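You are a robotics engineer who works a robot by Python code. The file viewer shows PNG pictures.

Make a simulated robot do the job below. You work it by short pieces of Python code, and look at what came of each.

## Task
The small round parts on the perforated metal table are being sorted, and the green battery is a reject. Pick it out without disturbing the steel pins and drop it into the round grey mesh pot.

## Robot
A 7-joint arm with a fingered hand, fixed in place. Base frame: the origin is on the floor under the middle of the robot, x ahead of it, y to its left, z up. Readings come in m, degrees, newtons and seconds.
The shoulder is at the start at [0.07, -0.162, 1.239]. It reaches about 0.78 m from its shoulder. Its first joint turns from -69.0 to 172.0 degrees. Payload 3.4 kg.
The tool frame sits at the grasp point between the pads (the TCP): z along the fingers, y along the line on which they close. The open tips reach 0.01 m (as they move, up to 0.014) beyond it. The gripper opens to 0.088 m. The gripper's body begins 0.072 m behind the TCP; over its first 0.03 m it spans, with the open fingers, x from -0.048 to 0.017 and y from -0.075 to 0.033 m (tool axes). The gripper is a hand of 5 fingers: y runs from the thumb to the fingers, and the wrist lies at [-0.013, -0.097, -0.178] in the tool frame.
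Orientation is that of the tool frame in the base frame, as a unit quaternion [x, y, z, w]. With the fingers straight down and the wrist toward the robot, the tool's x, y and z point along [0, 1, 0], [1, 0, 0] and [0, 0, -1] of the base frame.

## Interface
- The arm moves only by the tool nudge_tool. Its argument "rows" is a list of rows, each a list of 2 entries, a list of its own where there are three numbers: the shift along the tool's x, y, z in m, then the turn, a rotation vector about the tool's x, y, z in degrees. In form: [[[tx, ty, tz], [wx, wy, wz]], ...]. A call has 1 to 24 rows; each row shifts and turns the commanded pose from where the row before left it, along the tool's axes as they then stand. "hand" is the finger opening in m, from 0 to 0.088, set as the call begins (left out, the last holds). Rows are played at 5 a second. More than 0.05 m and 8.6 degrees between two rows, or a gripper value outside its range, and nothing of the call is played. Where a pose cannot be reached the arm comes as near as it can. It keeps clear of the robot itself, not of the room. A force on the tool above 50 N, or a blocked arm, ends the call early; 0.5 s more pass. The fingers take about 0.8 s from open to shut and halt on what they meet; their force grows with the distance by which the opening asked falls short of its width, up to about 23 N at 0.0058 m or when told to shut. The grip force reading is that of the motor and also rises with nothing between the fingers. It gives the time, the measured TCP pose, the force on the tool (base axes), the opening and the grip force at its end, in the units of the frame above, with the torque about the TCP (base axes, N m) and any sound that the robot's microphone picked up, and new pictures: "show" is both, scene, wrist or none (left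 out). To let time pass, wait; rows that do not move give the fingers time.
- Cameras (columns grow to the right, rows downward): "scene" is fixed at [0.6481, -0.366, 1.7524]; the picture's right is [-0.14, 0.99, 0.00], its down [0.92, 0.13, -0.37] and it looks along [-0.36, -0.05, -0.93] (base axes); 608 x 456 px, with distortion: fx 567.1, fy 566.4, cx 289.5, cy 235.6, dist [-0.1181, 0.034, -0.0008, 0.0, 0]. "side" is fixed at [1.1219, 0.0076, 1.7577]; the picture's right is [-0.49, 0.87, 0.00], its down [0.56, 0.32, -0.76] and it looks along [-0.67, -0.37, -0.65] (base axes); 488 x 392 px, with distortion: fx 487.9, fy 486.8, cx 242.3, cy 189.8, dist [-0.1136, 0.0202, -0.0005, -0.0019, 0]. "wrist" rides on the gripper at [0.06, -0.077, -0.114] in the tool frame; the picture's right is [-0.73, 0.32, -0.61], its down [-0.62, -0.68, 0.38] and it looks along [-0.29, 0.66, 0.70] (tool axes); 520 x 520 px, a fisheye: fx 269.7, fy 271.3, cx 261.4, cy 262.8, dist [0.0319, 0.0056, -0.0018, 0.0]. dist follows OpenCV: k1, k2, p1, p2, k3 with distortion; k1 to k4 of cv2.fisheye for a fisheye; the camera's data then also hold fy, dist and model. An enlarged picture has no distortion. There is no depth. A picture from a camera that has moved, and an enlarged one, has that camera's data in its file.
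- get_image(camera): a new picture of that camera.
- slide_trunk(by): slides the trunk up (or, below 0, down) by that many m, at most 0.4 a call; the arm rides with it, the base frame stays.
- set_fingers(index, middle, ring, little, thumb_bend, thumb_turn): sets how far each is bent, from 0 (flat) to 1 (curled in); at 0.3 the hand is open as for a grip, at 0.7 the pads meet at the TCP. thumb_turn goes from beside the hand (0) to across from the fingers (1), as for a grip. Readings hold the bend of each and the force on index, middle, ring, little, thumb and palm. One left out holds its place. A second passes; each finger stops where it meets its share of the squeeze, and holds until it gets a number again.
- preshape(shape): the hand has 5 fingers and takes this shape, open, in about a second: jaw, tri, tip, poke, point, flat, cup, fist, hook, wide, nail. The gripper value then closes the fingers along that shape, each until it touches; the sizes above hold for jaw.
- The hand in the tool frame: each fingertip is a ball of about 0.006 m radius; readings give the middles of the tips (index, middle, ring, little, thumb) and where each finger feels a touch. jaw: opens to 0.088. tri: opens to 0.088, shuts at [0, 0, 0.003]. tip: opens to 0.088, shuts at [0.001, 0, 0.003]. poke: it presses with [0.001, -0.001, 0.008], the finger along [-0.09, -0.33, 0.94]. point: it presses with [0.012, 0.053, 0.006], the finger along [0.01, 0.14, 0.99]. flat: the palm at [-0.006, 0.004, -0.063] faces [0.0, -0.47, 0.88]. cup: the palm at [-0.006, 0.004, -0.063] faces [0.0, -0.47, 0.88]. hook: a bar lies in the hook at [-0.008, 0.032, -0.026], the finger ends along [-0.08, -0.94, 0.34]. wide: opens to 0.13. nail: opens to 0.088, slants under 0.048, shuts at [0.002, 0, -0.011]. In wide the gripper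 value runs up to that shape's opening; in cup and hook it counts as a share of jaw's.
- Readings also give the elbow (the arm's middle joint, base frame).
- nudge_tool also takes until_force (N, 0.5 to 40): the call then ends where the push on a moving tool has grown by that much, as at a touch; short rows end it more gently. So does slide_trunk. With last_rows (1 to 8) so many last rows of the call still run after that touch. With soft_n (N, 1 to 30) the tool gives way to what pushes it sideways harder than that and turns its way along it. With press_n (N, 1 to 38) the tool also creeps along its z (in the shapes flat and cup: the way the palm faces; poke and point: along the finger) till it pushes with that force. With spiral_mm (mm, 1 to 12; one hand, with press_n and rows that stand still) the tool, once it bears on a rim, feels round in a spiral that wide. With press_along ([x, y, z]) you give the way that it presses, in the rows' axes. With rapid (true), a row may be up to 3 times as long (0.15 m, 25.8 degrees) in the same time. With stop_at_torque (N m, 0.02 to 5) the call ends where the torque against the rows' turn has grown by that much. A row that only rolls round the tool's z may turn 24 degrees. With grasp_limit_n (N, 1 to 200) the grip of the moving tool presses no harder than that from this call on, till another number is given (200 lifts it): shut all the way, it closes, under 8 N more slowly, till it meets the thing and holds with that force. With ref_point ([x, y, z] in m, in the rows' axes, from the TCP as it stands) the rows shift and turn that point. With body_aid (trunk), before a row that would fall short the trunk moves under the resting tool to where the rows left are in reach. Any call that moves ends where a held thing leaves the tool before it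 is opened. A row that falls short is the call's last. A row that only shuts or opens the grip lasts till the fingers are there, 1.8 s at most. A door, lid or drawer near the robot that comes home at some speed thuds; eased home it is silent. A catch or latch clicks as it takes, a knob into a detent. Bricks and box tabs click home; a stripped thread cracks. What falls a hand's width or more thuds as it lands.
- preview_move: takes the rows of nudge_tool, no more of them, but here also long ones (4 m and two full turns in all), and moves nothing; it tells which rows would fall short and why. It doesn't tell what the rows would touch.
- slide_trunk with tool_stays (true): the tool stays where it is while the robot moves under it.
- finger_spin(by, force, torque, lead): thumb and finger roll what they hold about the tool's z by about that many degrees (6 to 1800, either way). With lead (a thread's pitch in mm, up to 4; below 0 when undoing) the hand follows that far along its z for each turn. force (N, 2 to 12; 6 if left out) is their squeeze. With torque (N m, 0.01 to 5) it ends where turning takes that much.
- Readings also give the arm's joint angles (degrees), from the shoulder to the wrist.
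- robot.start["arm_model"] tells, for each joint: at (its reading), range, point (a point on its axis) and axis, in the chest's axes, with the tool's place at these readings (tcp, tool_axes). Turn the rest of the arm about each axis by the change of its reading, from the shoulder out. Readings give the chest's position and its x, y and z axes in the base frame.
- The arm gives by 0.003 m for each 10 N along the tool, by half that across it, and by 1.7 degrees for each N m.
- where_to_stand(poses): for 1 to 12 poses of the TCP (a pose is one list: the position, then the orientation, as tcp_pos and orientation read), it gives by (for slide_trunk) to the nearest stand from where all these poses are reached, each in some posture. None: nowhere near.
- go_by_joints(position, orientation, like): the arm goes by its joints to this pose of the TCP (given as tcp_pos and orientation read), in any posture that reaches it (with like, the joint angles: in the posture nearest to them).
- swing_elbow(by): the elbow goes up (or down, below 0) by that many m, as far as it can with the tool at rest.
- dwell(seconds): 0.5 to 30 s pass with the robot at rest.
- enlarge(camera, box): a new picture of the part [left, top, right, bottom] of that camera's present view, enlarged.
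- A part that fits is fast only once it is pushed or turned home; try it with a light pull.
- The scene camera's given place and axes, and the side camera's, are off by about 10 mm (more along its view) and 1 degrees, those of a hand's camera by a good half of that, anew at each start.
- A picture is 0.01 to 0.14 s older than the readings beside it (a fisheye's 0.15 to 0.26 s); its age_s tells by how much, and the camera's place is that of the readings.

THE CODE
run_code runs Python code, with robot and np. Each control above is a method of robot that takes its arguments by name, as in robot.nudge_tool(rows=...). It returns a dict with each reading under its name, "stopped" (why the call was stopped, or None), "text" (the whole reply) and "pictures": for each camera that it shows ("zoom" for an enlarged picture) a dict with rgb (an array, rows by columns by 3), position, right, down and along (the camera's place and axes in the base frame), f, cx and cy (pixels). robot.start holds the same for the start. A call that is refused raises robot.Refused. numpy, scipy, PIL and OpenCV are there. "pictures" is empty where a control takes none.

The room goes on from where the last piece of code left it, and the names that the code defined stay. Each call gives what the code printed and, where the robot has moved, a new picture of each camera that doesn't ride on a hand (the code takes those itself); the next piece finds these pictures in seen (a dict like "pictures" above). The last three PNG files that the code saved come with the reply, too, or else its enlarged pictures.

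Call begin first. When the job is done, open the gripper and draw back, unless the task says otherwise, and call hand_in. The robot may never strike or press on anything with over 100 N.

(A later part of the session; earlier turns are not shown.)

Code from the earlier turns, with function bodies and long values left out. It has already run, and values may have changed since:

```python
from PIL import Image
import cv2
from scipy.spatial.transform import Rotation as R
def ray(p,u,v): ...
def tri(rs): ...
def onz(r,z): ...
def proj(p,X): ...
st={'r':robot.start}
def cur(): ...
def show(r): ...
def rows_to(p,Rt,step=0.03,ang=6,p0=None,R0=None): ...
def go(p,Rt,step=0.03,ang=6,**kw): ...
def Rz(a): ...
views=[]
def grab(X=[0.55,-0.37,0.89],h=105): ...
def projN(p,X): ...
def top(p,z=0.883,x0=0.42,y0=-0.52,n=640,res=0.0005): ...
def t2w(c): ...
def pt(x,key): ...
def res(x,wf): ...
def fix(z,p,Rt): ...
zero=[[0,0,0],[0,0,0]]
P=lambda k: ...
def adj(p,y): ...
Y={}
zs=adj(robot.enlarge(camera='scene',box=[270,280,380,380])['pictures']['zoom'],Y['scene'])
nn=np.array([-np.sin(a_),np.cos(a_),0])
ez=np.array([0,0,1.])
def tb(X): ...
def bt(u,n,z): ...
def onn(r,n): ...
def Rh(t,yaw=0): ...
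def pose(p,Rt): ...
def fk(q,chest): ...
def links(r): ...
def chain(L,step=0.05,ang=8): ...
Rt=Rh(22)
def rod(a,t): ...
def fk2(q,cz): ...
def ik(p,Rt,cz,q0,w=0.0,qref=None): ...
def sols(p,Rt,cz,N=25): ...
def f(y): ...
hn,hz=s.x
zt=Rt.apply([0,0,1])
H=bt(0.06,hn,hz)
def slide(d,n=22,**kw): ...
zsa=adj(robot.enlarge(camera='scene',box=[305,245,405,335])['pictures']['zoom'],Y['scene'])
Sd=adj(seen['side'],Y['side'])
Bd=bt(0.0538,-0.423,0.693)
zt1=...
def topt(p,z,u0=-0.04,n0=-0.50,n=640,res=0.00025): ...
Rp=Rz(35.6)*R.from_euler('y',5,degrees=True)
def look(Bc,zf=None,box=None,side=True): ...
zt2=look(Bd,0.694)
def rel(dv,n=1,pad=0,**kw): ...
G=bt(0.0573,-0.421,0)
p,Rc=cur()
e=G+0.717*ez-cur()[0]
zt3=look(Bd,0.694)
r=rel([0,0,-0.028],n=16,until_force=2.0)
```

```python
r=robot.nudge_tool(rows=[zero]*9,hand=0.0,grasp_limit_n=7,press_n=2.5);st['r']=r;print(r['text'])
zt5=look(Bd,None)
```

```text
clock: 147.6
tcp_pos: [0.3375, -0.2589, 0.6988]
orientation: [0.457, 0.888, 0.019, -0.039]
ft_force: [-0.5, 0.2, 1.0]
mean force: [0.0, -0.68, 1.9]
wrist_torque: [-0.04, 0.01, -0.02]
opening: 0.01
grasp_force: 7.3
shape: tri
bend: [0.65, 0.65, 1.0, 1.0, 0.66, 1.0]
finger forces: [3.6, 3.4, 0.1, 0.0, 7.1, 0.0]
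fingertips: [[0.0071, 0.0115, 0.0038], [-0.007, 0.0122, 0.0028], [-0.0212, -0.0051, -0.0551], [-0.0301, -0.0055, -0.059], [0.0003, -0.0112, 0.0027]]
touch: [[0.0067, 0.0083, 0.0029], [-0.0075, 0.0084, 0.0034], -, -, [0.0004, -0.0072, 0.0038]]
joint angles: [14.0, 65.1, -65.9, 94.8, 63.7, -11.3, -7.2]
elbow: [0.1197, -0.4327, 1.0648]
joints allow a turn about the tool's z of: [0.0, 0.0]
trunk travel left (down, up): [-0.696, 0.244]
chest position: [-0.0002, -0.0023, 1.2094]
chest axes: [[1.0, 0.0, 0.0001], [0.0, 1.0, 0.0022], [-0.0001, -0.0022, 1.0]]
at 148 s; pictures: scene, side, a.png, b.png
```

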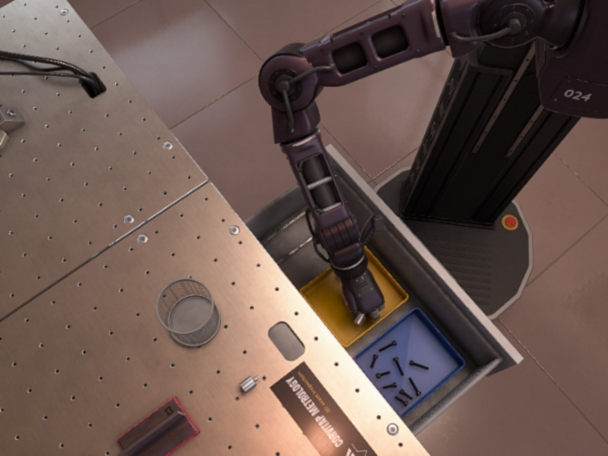

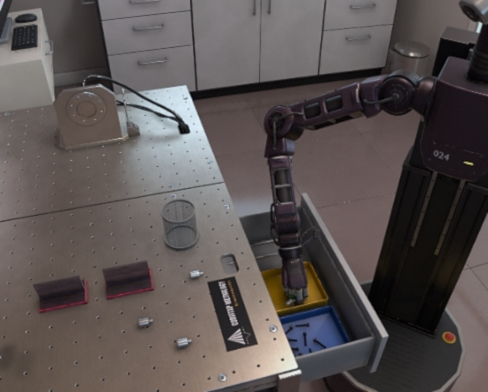

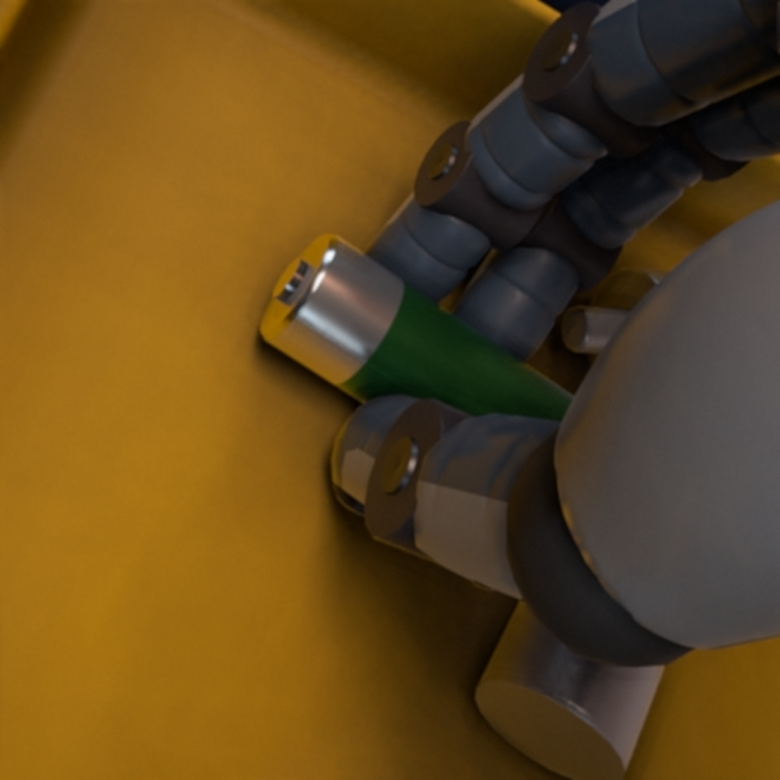

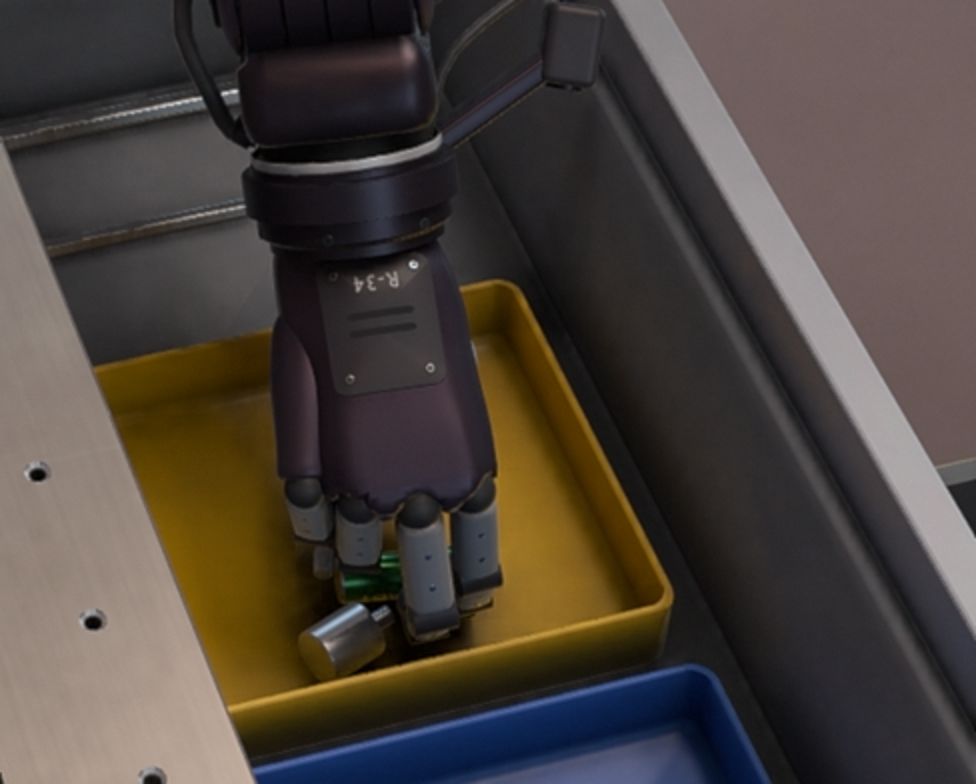

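```python
def grip(r):
    t=[l for l in r['text'].split('\n') if l.startswith('touch') or l.startswith('heard')]
    print(r['clock'],r['stopped'],'open',r['opening'],r['finger forces'],t)
def snap(): return robot.enlarge(camera='wrist',box=[200,275,310,365])['pictures']['zoom']['rgb']
r=rel(bt(0.0003,0.003,0.012),n=6,pad=2);grip(r)
ims=[snap()]
for k in range(3):
    r=robot.dwell(seconds=6);st['r']=r;grip(r);ims.append(snap())
Image.fromarray(np.vstack([np.hstack(ims[:2]),np.hstack(ims[2:])])).save('a.png')
```

```text
149.9 None open 0.0099 [3.4, 3.1, 0.0, 0.0, 6.4, 0.0] ['touch: [[0.0067, 0.0074, 0.0043], [-0.0068, 0.0079, 0.0022], -, -, [-0.0006, -0.0074, 0.0027]]']
155.9 None open 0.0095 [3.8, 2.4, 0.0, 0.0, 6.0, 0.0] ['touch: [[0.0075, 0.008, 0.0046], [-0.007, 0.0085, 0.0023], -, -, [-0.0002, -0.0072, 0.0031]]']
161.9 None open 0.0094 [3.3, 3.0, 0.1, 0.0, 6.1, 0.0] ['touch: [[0.0069, 0.0087, 0.0041], [-0.008, 0.0076, 0.0032], -, -, [-0.0002, -0.006, 0.0027]]']
167.9 None open 0.01 [3.1, 3.2, 0.0, 0.0, 6.1, 0.1] ['touch: [[0.0076, 0.0073, 0.0044], [-0.0066, 0.0065, 0.0018], -, -, [-0.0001, -0.0075, 0.0028]]']
at 168 s; pictures: scene, side, a.png
```

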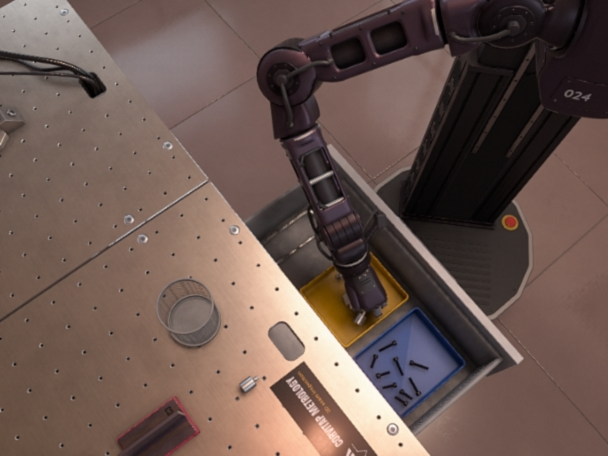

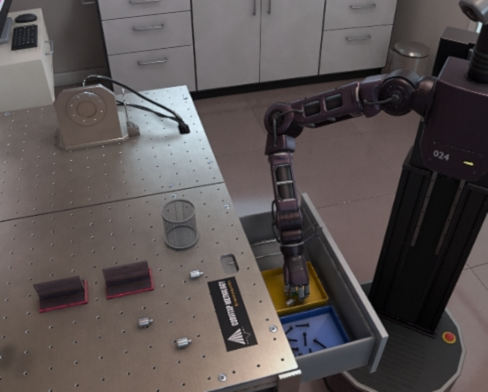

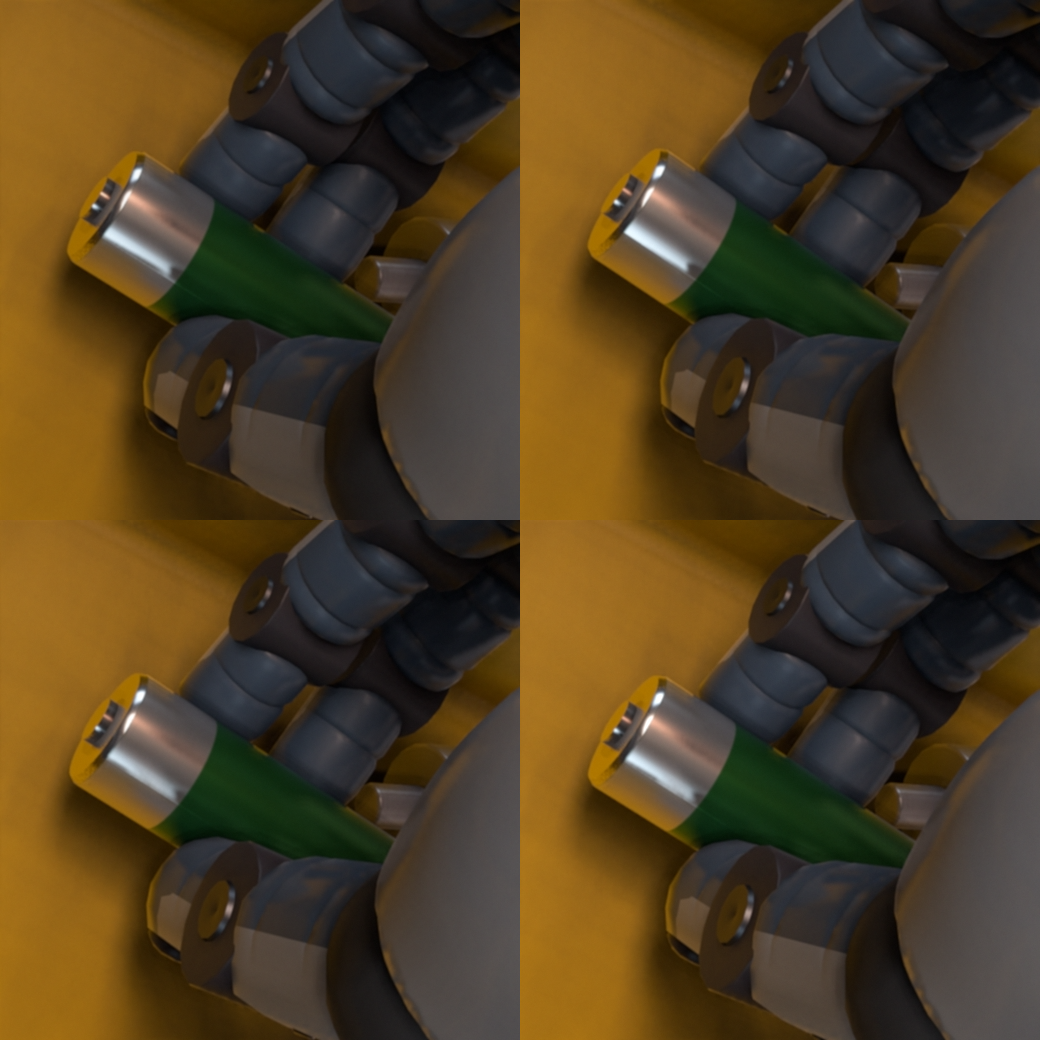

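```python
ims=[]
r=rel([0,0,0.07],n=12,pad=1);grip(r);assert r['stopped'] is None
r=robot.slide_trunk(by=0.09);st['r']=r;grip(r);assert r['stopped'] is None;ims.append(snap())
potT=tb(np.array([0.457,-0.545,0]));print(potT)
L=[(bt(-0.07,-0.45,1.005),Rp),(bt(-0.07,-0.62,1.005),Rp),(bt(potT[0],potT[1]+0.006,1.005),Rp),(bt(potT[0],potT[1]+0.006,0.95),Rp)]
print(robot.preview_move(rows=chain(L,step=0.03))['text'])
r=go(bt(-0.07,-0.45,1.005),Rp,step=0.009);grip(r);links(r);ims.append(snap())
Image.fromarray(np.hstack(ims)).save('a.png')
```

```text
170.6 None open 0.0106 [3.2, 2.5, 0.0, 0.0, 5.5, 0.1] ['touch: [[0.0072, 0.0074, 0.0041], [-0.0069, 0.0068, 0.0028], -, -, [-0.0001, -0.0073, 0.0031]]']
172.2 None open 0.0106 [3.2, 3.2, 0.0, 0.0, 5.9, 0.0] ['touch: [[0.0065, 0.0071, 0.0042], [-0.0072, 0.0068, 0.0022], -, -, [0.0001, -0.0073, 0.0026]]']
[-0.0586 -0.7088  0.    ]
would fall short: row 17, 18 (row 17: joint 6 at its end (1 is at the shoulder); short by 0.007 m and 0.0 degrees; the last pose is in reach with the trunk moved by -0.05 m; with body_aid the robot looks for a place from which the rows are in reach)
fingertips at the last pose, as now bent (base frame): [[0.456, -0.528, 0.948], [0.464, -0.539, 0.947], [0.463, -0.564, 1.003], [0.469, -0.572, 1.006], [0.442, -0.547, 0.948]]
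177.6 None open 0.0106 [3.1, 2.7, 0.0, 0.0, 5.7, 0.0] ['touch: [[0.0069, 0.0066, 0.0034], [-0.0064, 0.0068, 0.0022], -, -, [-0.0002, -0.0074, 0.0026]]']
  links(u,n,z) elbow [-0.3124 -0.341   1.3687] j5 [-0.2776 -0.3949  1.3081] j6 [-0.1681 -0.4608  1.1849] j7 [-0.135  -0.4624  1.141 ] tcp [-0.0692 -0.4478  1.0078] q [39.9, 111.1, -83.8, 120.9, 136.7, -20.6, -67.4]
at 178 s; pictures: scene, side, a.png
```

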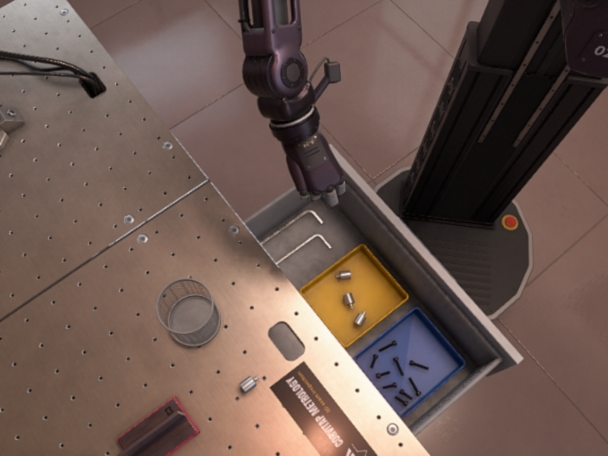

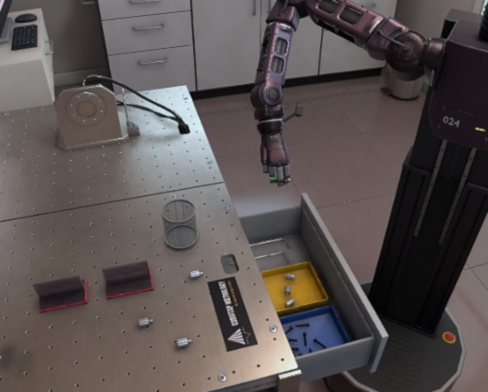

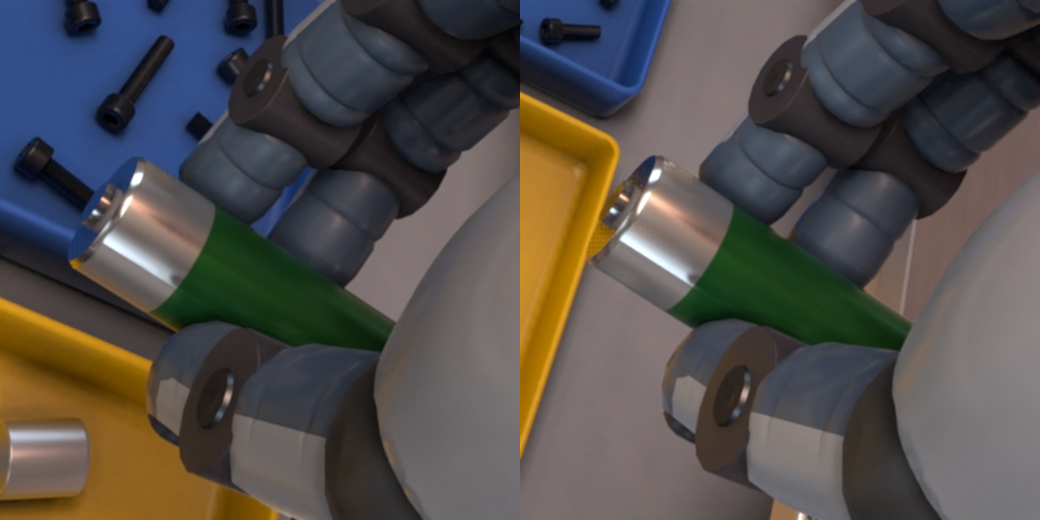

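```python
for yaw in (35.6,20,5):
    Rq=Rz(yaw)*R.from_euler('y',5,degrees=True)
    Tq=np.array([0.457,-0.545,0])-Rq.apply([-0.006,0,0.003])*[1,1,0]
    L=[(bt(-0.07,-0.62,1.005),Rq),(Tq+1.005*ez,Rq),(Tq+0.96*ez,Rq)]
    rows=chain(L,step=0.02);print(yaw,len(rows),robot.preview_move(rows=rows)['text'])
```

```text
35.6 17 would fall short: row 15, 16, 17 (row 15: joint 6 at its end (1 is at the shoulder); short by 0.007 m and 0.0 degrees; the last pose is in reach with the trunk moved by -0.05 m; with body_aid the robot looks for a place from which the rows are in reach)
fingertips at the last pose, as now bent (base frame): [[0.458, -0.529, 0.956], [0.466, -0.541, 0.955], [0.465, -0.565, 1.011], [0.471, -0.573, 1.015], [0.444, -0.548, 0.957]]
20 17 every row is in reach
fingertips at the last pose, as now bent (base frame): [[0.462, -0.53, 0.956], [0.467, -0.543, 0.955], [0.46, -0.566, 1.012], [0.463, -0.576, 1.015], [0.443, -0.545, 0.957]]
5 17 every row is in reach
fingertips at the last pose, as now bent (base frame): [[0.466, -0.532, 0.956], [0.468, -0.546, 0.955], [0.454, -0.566, 1.012], [0.455, -0.577, 1.015], [0.444, -0.541, 0.957]]
at 178 s; pictures: scene, side
```

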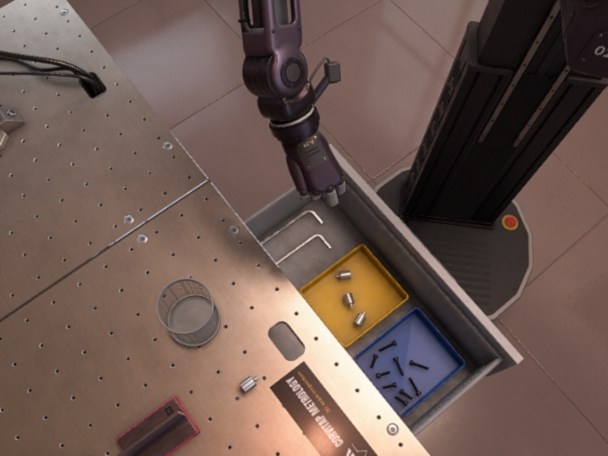

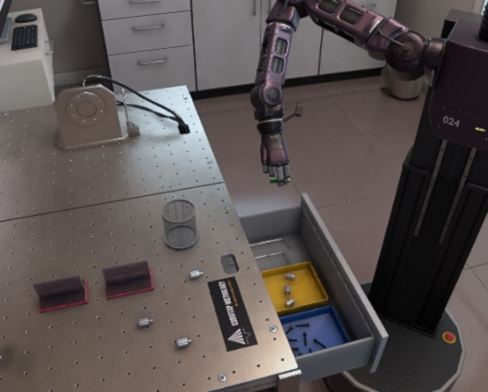

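```python
Rq=Rz(15)*R.from_euler('y',5,degrees=True)
Tq=np.array([0.457,-0.545,0])-Rq.apply([-0.006,0,0.003])*[1,1,0]
r=go(bt(-0.07,-0.62,1.007),Rq,step=0.008);grip(r);links(r)
assert r['stopped'] is None and r['opening']>0.006
r=go(Tq+1.005*ez,Rq,step=0.007);grip(r);links(r)
r=robot.dwell(seconds=0.5);st['r']=r;grip(r);print(r['tcp_pos'],Tq)
Image.fromarray(robot.enlarge(camera='wrist',box=[150,220,370,440])['pictures']['zoom']['rgb']).save('a.png')
Image.fromarray(robot.enlarge(camera='side',box=[125,155,235,255])['pictures']['zoom']['rgb']).save('b.png')
```

```text
182.7 None open 0.0081 [3.2, 2.6, 0.1, 0.0, 5.9, 0.1] ['touch: [[0.0073, 0.0065, 0.0038], [-0.0072, 0.0068, 0.0021], -, -, [-0.0002, -0.0069, 0.0038]]']
  links(u,n,z) elbow [-0.2783 -0.3916  1.3082] j5 [-0.2582 -0.4689  1.2705] j6 [-0.1683 -0.5954  1.1843] j7 [-0.138  -0.6089  1.1405] tcp [-0.0707 -0.6198  1.0053] q [40.0, 95.0, -69.6, 86.1, 131.6, -32.7, -48.0]
186.3 None open 0.0113 [2.6, 2.8, 0.1, 0.0, 5.4, 0.0] ['touch: [[0.0086, 0.006, 0.0043], [-0.0069, 0.0071, 0.0018], -, -, [-0.0003, -0.0076, 0.0029]]']
  links(u,n,z) elbow [-0.213  -0.4331  1.2488] j5 [-0.2118 -0.5188  1.2277] j6 [-0.1524 -0.6801  1.1832] j7 [-0.1219 -0.6934  1.1394] tcp [-0.0558 -0.7056  1.0053] q [49.6, 76.5, -62.1, 53.7, 123.2, -52.7, -53.4]
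186.8 None open 0.0113 [2.6, 2.8, 0.1, 0.1, 5.3, 0.0] ['touch: [[0.0078, 0.0069, 0.0049], [-0.0071, 0.0071, 0.002], -, -, [0.0001, -0.0068, 0.0035]]']
[0.4566, -0.5408, 1.0053] [ 0.4555 -0.5395  0.    ]
at 187 s; pictures: scene, side, a.png, b.png
```

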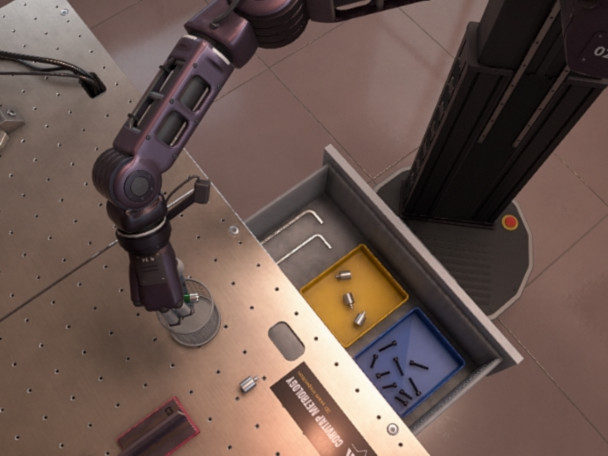

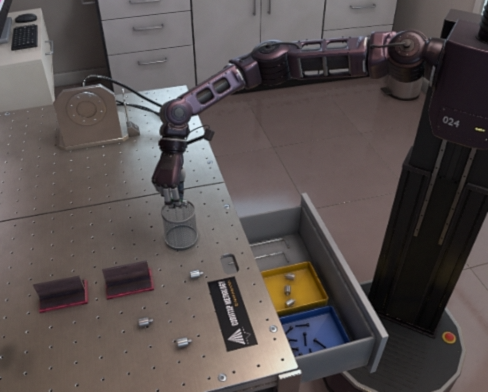

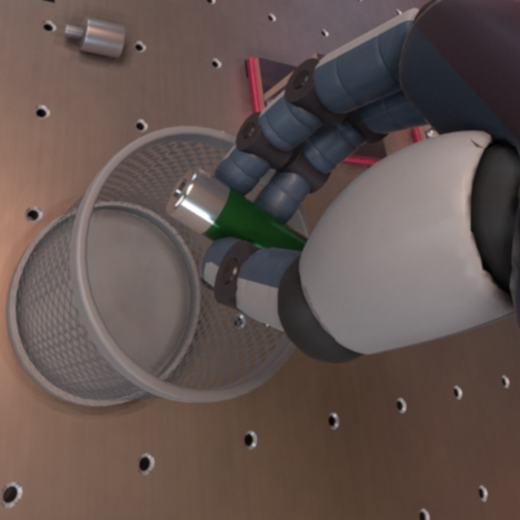

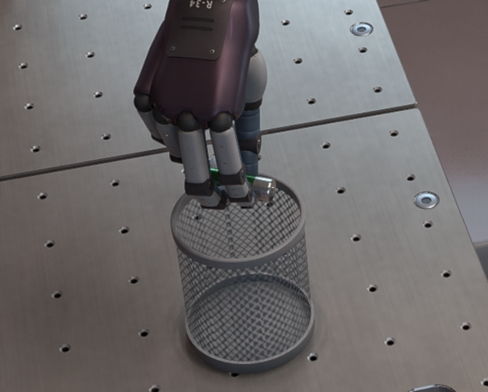

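```python
r=rel([0,0,0.980-cur()[0][2]],n=6,until_force=2.5);grip(r);print(r['tcp_pos'])
assert r['stopped'] is None
r=robot.nudge_tool(rows=[zero]*7,hand=0.022);st['r']=r;grip(r);print(r['ft_force'])
r=rel([0,0,0.06],n=6,pad=2);grip(r)
r=go(bt(-0.04,-0.58,1.05),Rq,step=0.015);grip(r);links(r)
r=robot.dwell(seconds=1);st['r']=r
Image.fromarray(robot.enlarge(camera='scene',box=[140,260,240,360])['pictures']['zoom']['rgb']).save('a.png')
Image.fromarray(robot.enlarge(camera='side',box=[145,185,215,260])['pictures']['zoom']['rgb']).save('b.png')
```

```text
188.4 None open 0.0113 [2.6, 2.8, 0.0, 0.1, 5.3, 0.0] ['touch: [[0.0083, 0.0066, 0.0043], [-0.0072, 0.0071, 0.0019], -, -, [0.0002, -0.0068, 0.0033]]']
[0.4547, -0.5417, 0.9801]
190.6 None open 0.0214 [0.0, 0.0, 0.1, 0.0, 0.0, 0.0] []
[0.3, 0.8, 0.4]
192.5 None open 0.0214 [0.0, 0.0, 0.0, 0.0, 0.1, 0.0] []
194.9 None open 0.0214 [0.0, 0.1, 0.0, 0.0, 0.1, 0.0] []
  links(u,n,z) elbow [-0.2916 -0.3738  1.3363] j5 [-0.2542 -0.4464  1.3027] j6 [-0.1352 -0.5548  1.2279] j7 [-0.1048 -0.5681  1.1841] tcp [-0.038  -0.5792  1.0504] q [41.3, 101.5, -65.6, 102.7, 115.9, -31.2, -26.2]
at 196 s; pictures: scene, side, a.png, b.png
```

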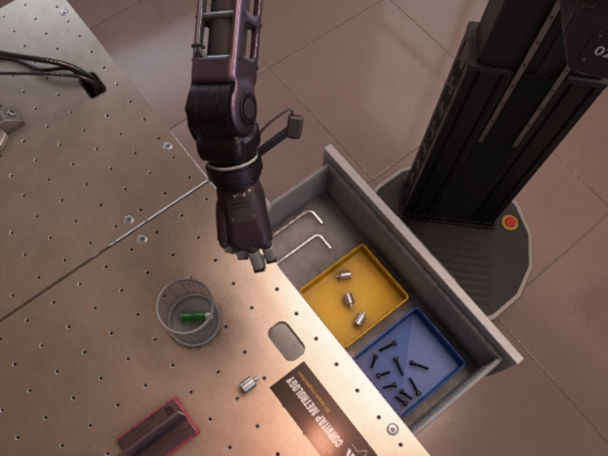

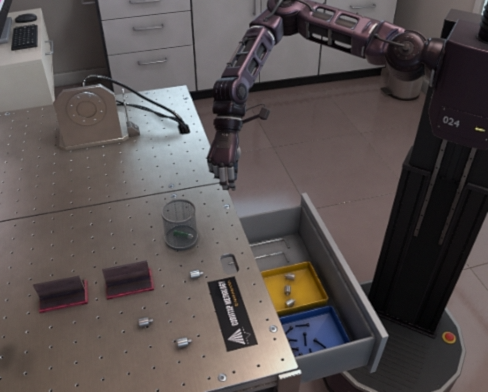

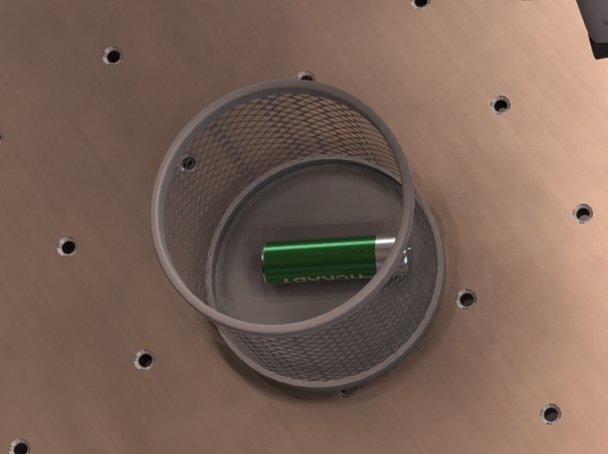

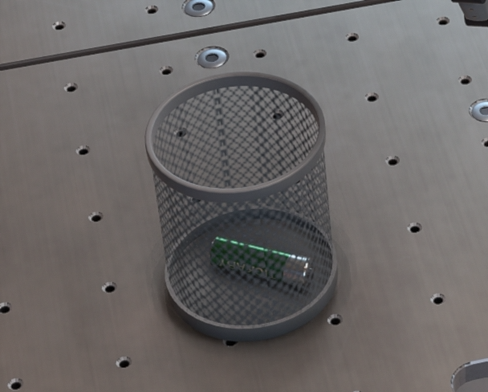

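```python
zsa2=adj(robot.enlarge(camera='scene',box=[305,245,405,335])['pictures']['zoom'],Y['scene'])
d=0.242
now=topt(zsa2,0.697);before_pick=topt(zsa,0.697)
ims=[now,before_pick]
for i in (6,1,0,2):
    v=views[i];ims.append(topt(fix(v['z'],v['p'],v['R']),0.697,n0=-0.50-d))
Image.fromarray(np.vstack([np.hstack(ims[:3]),np.hstack(ims[3:])])).resize((1440,960)).save('a.png')
```

```text
at 196 s; pictures: a.png
```

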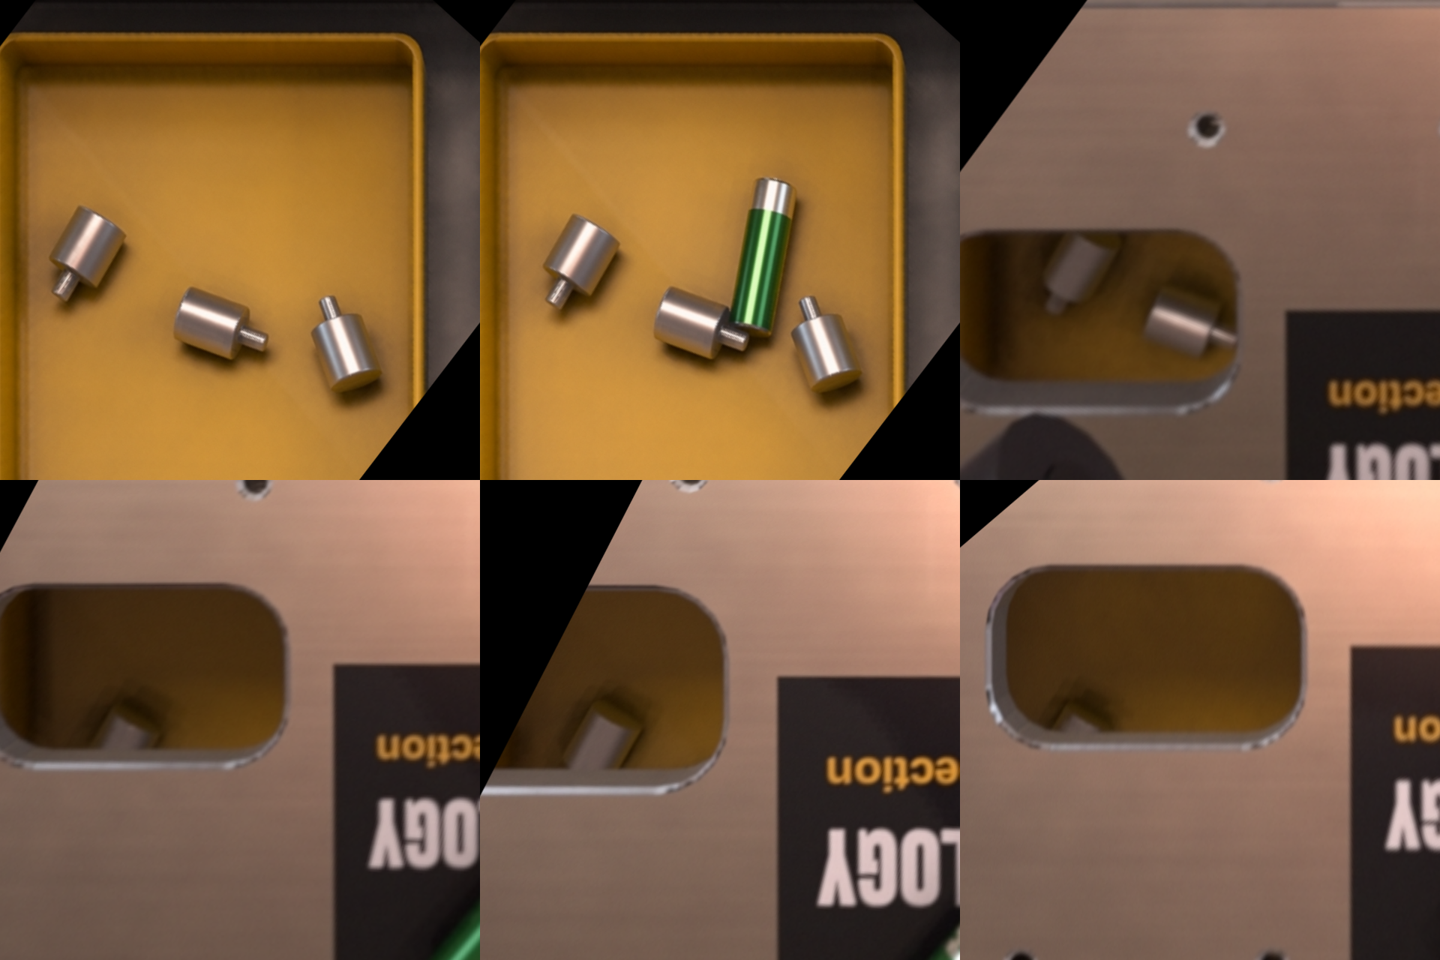

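```python
r=robot.slide_trunk(by=1.436-st['r']['chest position'][2]);st['r']=r;links(r)
cz=r['chest position'][2];qprev=np.array([-22.4,19.1,-11.4,117.3,-42.9,-68.3,74.8])
q,e=ik(bt(0.05,-0.44,1.0),Rt,cz,qprev,0.002,qprev);q_now=np.array(r['joint angles'])
zs_=[]
for s_ in np.linspace(0,1,9):
    P_,t,M=fk2(q_now+(q-q_now)*s_,cz);zs_.append(min(t[2],P_[3:,2].min()));print('   ',tb(P_[3]).round(2),tb(P_[5]).round(2),tb(t).round(2))
assert min(zs_)>0.98
r=robot.go_by_joints(position=bt(0.05,-0.44,1.0).tolist(),orientation=Rt.as_quat().tolist(),like=q.tolist());st['r']=r;print(r['stopped']);links(r)
r=robot.preshape(shape='jaw');st['r']=r
r=robot.nudge_tool(rows=[zero]*4,hand=0.023,grasp_limit_n=20);st['r']=r
r=robot.slide_trunk(by=1.33-r['chest position'][2]);st['r']=r;links(r)
Hb=bt(0.059,hn+0.242,hz)
L=[(bt(0.055,-0.258,0.885),Rt),(Hb-0.035*zt+0.002*nn,Rt),(Hb+0.007*zt,Rt),(H+0.007*zt,Rt)]
print(robot.preview_move(rows=chain(L,step=0.035))['text'])
```

```text
links(u,n,z) elbow [-0.2915 -0.3737  1.4705] j5 [-0.254  -0.4464  1.4374] j6 [-0.1346 -0.5552  1.3638] j7 [-0.1041 -0.5685  1.3201] tcp [-0.0386 -0.5802  1.185 ] q [42.6, 101.3, -66.5, 102.6, 115.4, -31.6, -26.0]
    [-0.29 -0.37  1.47] [-0.13 -0.55  1.36] [-0.04 -0.58  1.19]
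    [-0.26 -0.4   1.43] [-0.07 -0.54  1.32] [ 0.   -0.55  1.13]
    [-0.24 -0.41  1.38] [-0.03 -0.51  1.27] [ 0.04 -0.52  1.08]
    [-0.22 -0.41  1.32] [ 0.01 -0.48  1.23] [ 0.08 -0.49  1.04]
    [-0.21 -0.38  1.27] [ 0.04 -0.44  1.2 ] [ 0.11 -0.47  1.01]
    [-0.2  -0.34  1.23] [ 0.05 -0.39  1.17] [ 0.13 -0.45  0.99]
    [-0.2  -0.29  1.19] [ 0.05 -0.35  1.15] [ 0.13 -0.45  0.99]
    [-0.2  -0.23  1.16] [ 0.05 -0.32  1.14] [ 0.1  -0.44  0.99]
    [-0.2  -0.16  1.16] [ 0.04 -0.28  1.13] [ 0.05 -0.44  1.  ]
None
  links(u,n,z) elbow [-0.1887 -0.1551  1.1527] j5 [-0.1168 -0.199   1.1264] j6 [ 0.04   -0.2821  1.13  ] j7 [ 0.0398 -0.3291  1.1017] tcp [ 0.0513 -0.4393  1.0013] q [-23.9, 16.4, -10.6, 118.2, -45.0, -67.2, 73.6]
  links(u,n,z) elbow [-0.1874 -0.1516  1.046 ] j5 [-0.1159 -0.1964  1.0199] j6 [ 0.0397 -0.2817  1.0241] j7 [ 0.0395 -0.3287  0.9957] tcp [ 0.0504 -0.4387  0.8952] q [-24.0, 15.7, -10.0, 118.2, -45.0, -66.6, 73.0]
every row is in reach
fingertips at the last pose, as now bent (base frame): [[0.427, -0.339, 0.727], [0.417, -0.35, 0.726], [0.406, -0.358, 0.73], [0.396, -0.366, 0.74], [0.4, -0.319, 0.714]]
at 207 s; pictures: scene, side
```

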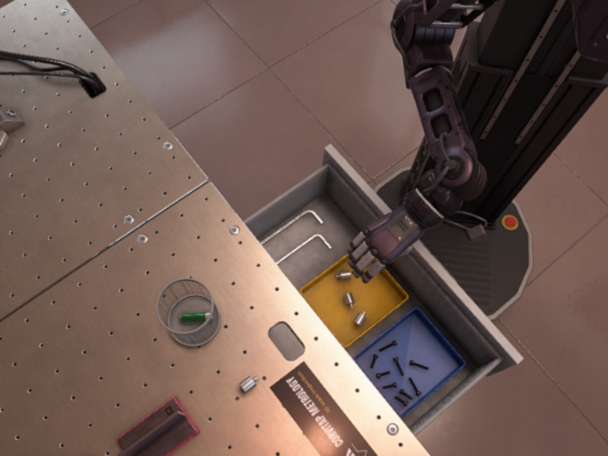

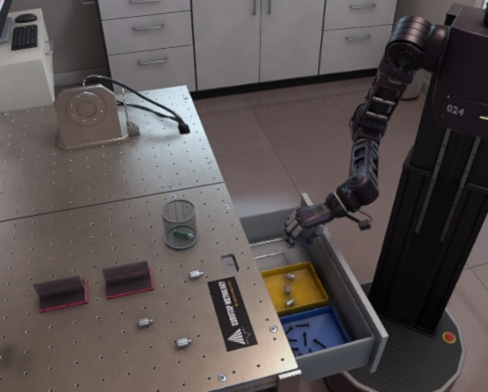

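```python
r=go(bt(0.055,-0.258,0.885),Rt,step=0.015);print(r['stopped']);links(r)
r=go(Hb-0.035*zt+0.002*nn,Rt,step=0.01,until_force=4);print(r['stopped']);links(r)
assert r['stopped'] is None
r=robot.dwell(seconds=0.5);st['r']=r
r=rel(Hb+0.006*zt+0.001*nn-cur()[0],n=11,until_force=4);print(r['text']);links(r)
p,Rc=cur();print('bar in tool',Rc.inv().apply(Hb-p))
Image.fromarray(robot.enlarge(camera='wrist',box=[170,220,350,400])['pictures']['zoom']['rgb']).save('a.png')
```

```text
None
  links(u,n,z) elbow [-0.2113 -0.077   1.071 ] j5 [-0.1312 -0.0799  1.034 ] j6 [ 0.0439 -0.101   1.0139] j7 [ 0.0437 -0.1481  0.9856] tcp [ 0.0541 -0.2587  0.8851] q [-36.7, 11.2, -37.0, 119.4, -73.2, -80.9, 92.0]
None
  links(u,n,z) elbow [-0.1621 -0.0876  1.0454] j5 [-0.1038 -0.0876  0.9791] j6 [ 0.0485 -0.1036  0.8894] j7 [ 0.0483 -0.1508  0.8614] tcp [ 0.0596 -0.2635  0.762 ] q [-27.7, 5.9, -33.6, 85.6, -77.2, -70.6, 114.2]
clock: 219.1
tcp_pos: [0.238, -0.1558, 0.7263]
orientation: [0.908, 0.373, 0.073, 0.179]
ft_force: [-0.7, 0.0, -0.5]
wrist_torque: [-0.02, -0.02, -0.01]
opening: 0.0224
grasp_force: 0.1
shape: jaw
bend: [0.6, 0.59, 0.59, 0.59, 0.6, 1.0]
finger forces: [0.0, 0.1, 0.0, 0.0, 0.0, 0.0]
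fingertips: [[0.0054, 0.0172, 0.0032], [-0.0084, 0.0179, 0.0041], [-0.0234, 0.0183, 0.0006], [-0.0356, 0.0203, -0.0106], [0.0007, -0.0189, 0.0036]]
joint angles: [-22.5, 5.3, -32.9, 73.7, -77.7, -67.6, 121.4]
elbow: [-0.0238, -0.1713, 1.034]
joints allow a turn about the tool's z of: [10.0, -290.0]
trunk travel left (down, up): [-0.816, 0.124]
chest position: [-0.0015, -0.0008, 1.3295]
chest axes: [[1.0, 0.0, 0.0007], [0.0, 1.0, 0.001], [-0.0007, -0.001, 1.0]]
  links(u,n,z) elbow [-0.1412 -0.1042  1.0352] j5 [-0.0921 -0.1046  0.9619] j6 [ 0.0474 -0.1198  0.8531] j7 [ 0.0471 -0.1671  0.8252] tcp [ 0.0595 -0.2782  0.7263] q [-22.5, 5.3, -32.9, 73.7, -77.7, -67.6, 121.4]
bar in tool [-0.0005  0.0014 -0.0046]
at 219 s; pictures: scene, side, a.png
```

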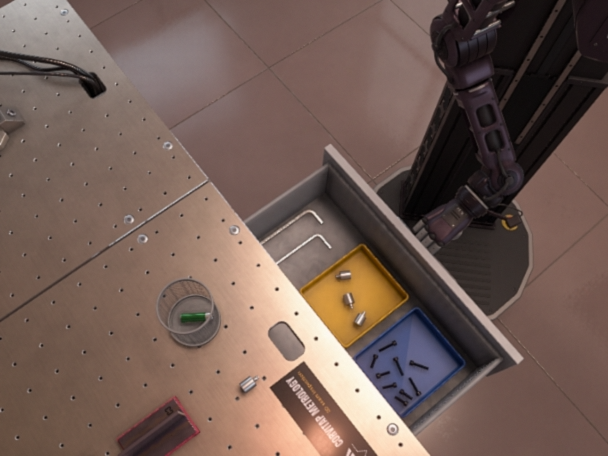

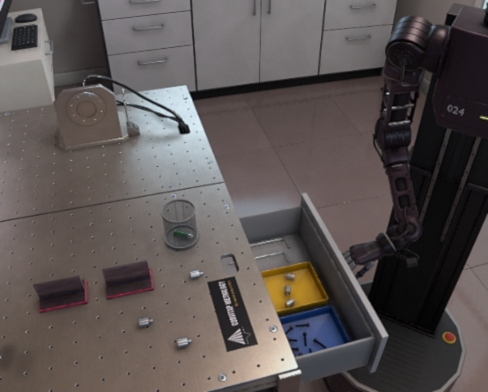

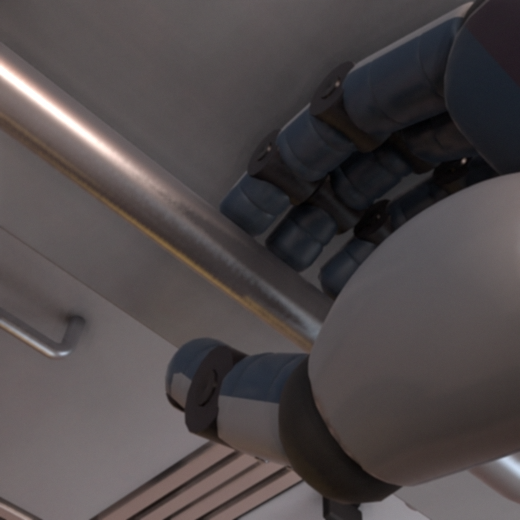

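```python
r=robot.nudge_tool(rows=[zero]*6,hand=0.0,grasp_limit_n=20);st['r']=r;grip(r);print(tb(np.array(r['ft_force'])),tb(cur()[0]))
n_start=tb(cur()[0])[1]
for k in range(3):
    r=slide(-0.075,n=24,until_force=10)
    if k==0: Image.fromarray(robot.enlarge(camera='scene',box=[210,170,470,430])['pictures']['zoom']['rgb']).save('a.png')
    if r['stopped']: break
print('pushed',n_start-tb(cur()[0])[1])
Image.fromarray(robot.enlarge(camera='scene',box=[270,270,390,380])['pictures']['zoom']['rgb']).save('b.png')
```

```text
221.0 None open 0.0028 [9.0, 4.5, 1.7, 7.4, 18.9, 0.1] ['touch: [[0.0055, 0.0063, -0.0026], [-0.0101, 0.0055, -0.0003], [-0.0242, 0.0067, -0.0022], [-0.0364, 0.0062, -0.0074], [0.001, -0.0041, -0.0025]]']
[ 0.5089 -2.7552  0.3   ] [ 0.0581 -0.2789  0.724 ]
None F [-1.5742  3.669  -0.6   ] fing [6.8, 2.6, 1.3, 7.5, 19.3, 0.0] chest axes: [[1.0, 0.0, 0.0008], [0.0, 1.0, 0.0011], [-0.0008, -0.0011, 1.0]]
  links(u,n,z) elbow [-0.1387 -0.1426  1.0296] j5 [-0.0899 -0.1556  0.9572] j6 [ 0.0484 -0.1924  0.8522] j7 [ 0.0481 -0.2396  0.8241] tcp [ 0.0588 -0.3513  0.7246] q [-17.3, 9.7, -28.4, 73.6, -71.0, -61.5, 116.5]
None F [-0.7953  3.4608  0.5   ] fing [6.4, 2.9, 1.4, 6.7, 19.4, 0.0] chest axes: [[1.0, 0.0, 0.0003], [0.0, 1.0, 0.0014], [-0.0003, -0.0014, 1.0]]
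  links(u,n,z) elbow [-0.1292 -0.1851  1.0275] j5 [-0.084  -0.21    0.9559] j6 [ 0.048  -0.2677  0.8523] j7 [ 0.0478 -0.3149  0.8242] tcp [ 0.0596 -0.4252  0.7236] q [-10.8, 13.7, -24.4, 69.6, -65.0, -54.9, 113.5]
None F [0.3339 3.8908 0.6   ] fing [5.3, 1.9, 3.1, 6.2, 19.4, 0.1] chest axes: [[1.0, 0.0, -0.0002], [0.0, 1.0, 0.0016], [0.0002, -0.0016, 1.0]]
  links(u,n,z) elbow [-0.1097 -0.233   1.0314] j5 [-0.0718 -0.2681  0.9598] j6 [ 0.0479 -0.3453  0.8539] j7 [ 0.0477 -0.3925  0.8258] tcp [ 0.0602 -0.5002  0.7241] q [-2.3, 16.9, -21.8, 60.6, -60.9, -47.4, 112.5]
pushed 0.22124551178792967
at 239 s; pictures: scene, side, a.png, b.png
```

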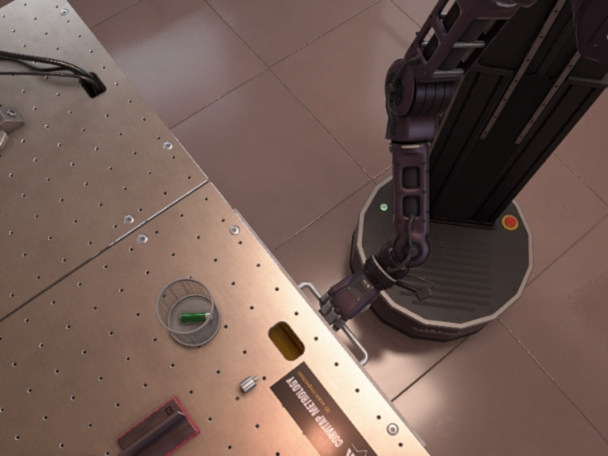

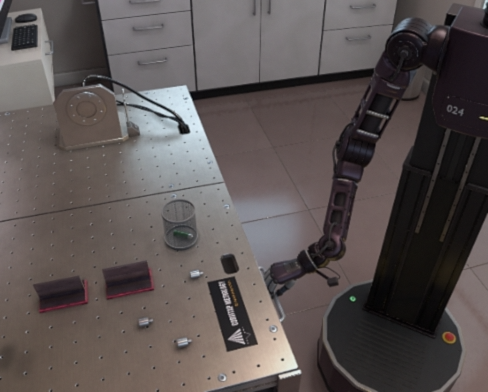

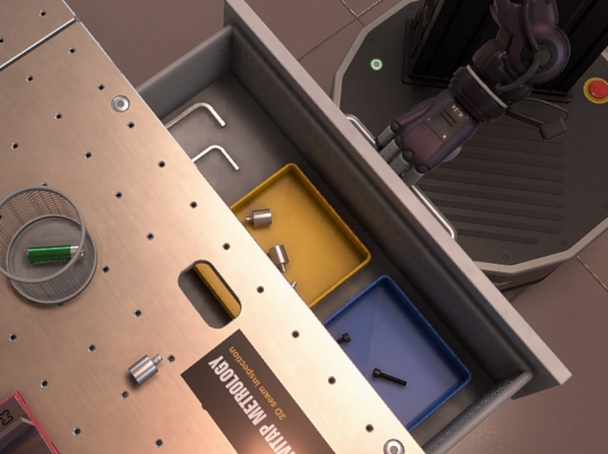

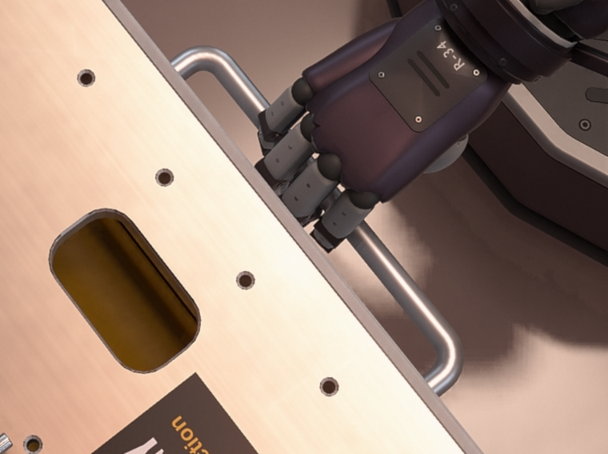

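```python
r=rel(-0.028*nn,n=20,until_force=6);grip(r);print(tb(cur()[0]),tb(np.array(r['ft_force'])))
r=robot.nudge_tool(rows=[zero]*5,hand=0.022);st['r']=r;grip(r);print(tb(cur()[0]),tb(np.array(r['ft_force'])))
r=rel(-0.04*zt,n=10,until_force=5);grip(r)
assert r['stopped'] is None
r=go(bt(0.05,-0.45,0.90),Rt,step=0.015);links(r)
r=robot.dwell(seconds=1);st['r']=r
zs_end=robot.enlarge(camera='scene',box=[270,280,380,380])['pictures']['zoom']
Image.fromarray(np.hstack([zs['rgb'],zs_end['rgb']])).save('a.png')
Image.fromarray(robot.get_image(camera='wrist')['pictures']['wrist']['rgb']).resize((1040,1040),Image.LANCZOS).save('b.png')
```

```text
246.8 stopped in row 20: the force on the tool changed by as much as was asked; the commanded pose now lies on the row's line, as far along as the tool got open 0.0011 [5.5, 1.1, 3.2, 8.2, 17.7, 0.0] ['touch: [[0.0062, 0.0073, -0.0042], [-0.0088, 0.0039, -0.0021], [-0.0221, 0.0049, -0.0025], [-0.0359, 0.0054, -0.0087], [0.0014, -0.0053, -0.0049]]']
[ 0.059  -0.5219  0.7229] [ 0.0618  1.7681 -0.3   ]
249.1 None open 0.0234 [0.0, 3.3, 0.0, 0.0, 0.0, 0.0] ['touch: [-, [-0.0098, 0.0467, -0.0245], -, -, -]']
[ 0.0593 -0.5232  0.723 ] [0.3374 3.1837 0.    ]
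251.4 None open 0.0233 [0.0, 0.0, 0.0, 0.1, 0.0, 0.0] []
  links(u,n,z) elbow [-0.1918 -0.1707  1.0485] j5 [-0.1191 -0.2142  1.0235] j6 [ 0.0395 -0.2937  1.0293] j7 [ 0.0397 -0.3409  1.0012] tcp [ 0.0504 -0.4505  0.9005] q [-22.7, 18.9, -10.8, 118.5, -42.8, -68.2, 73.7]
at 255 s; pictures: scene, side, a.png, b.png
```

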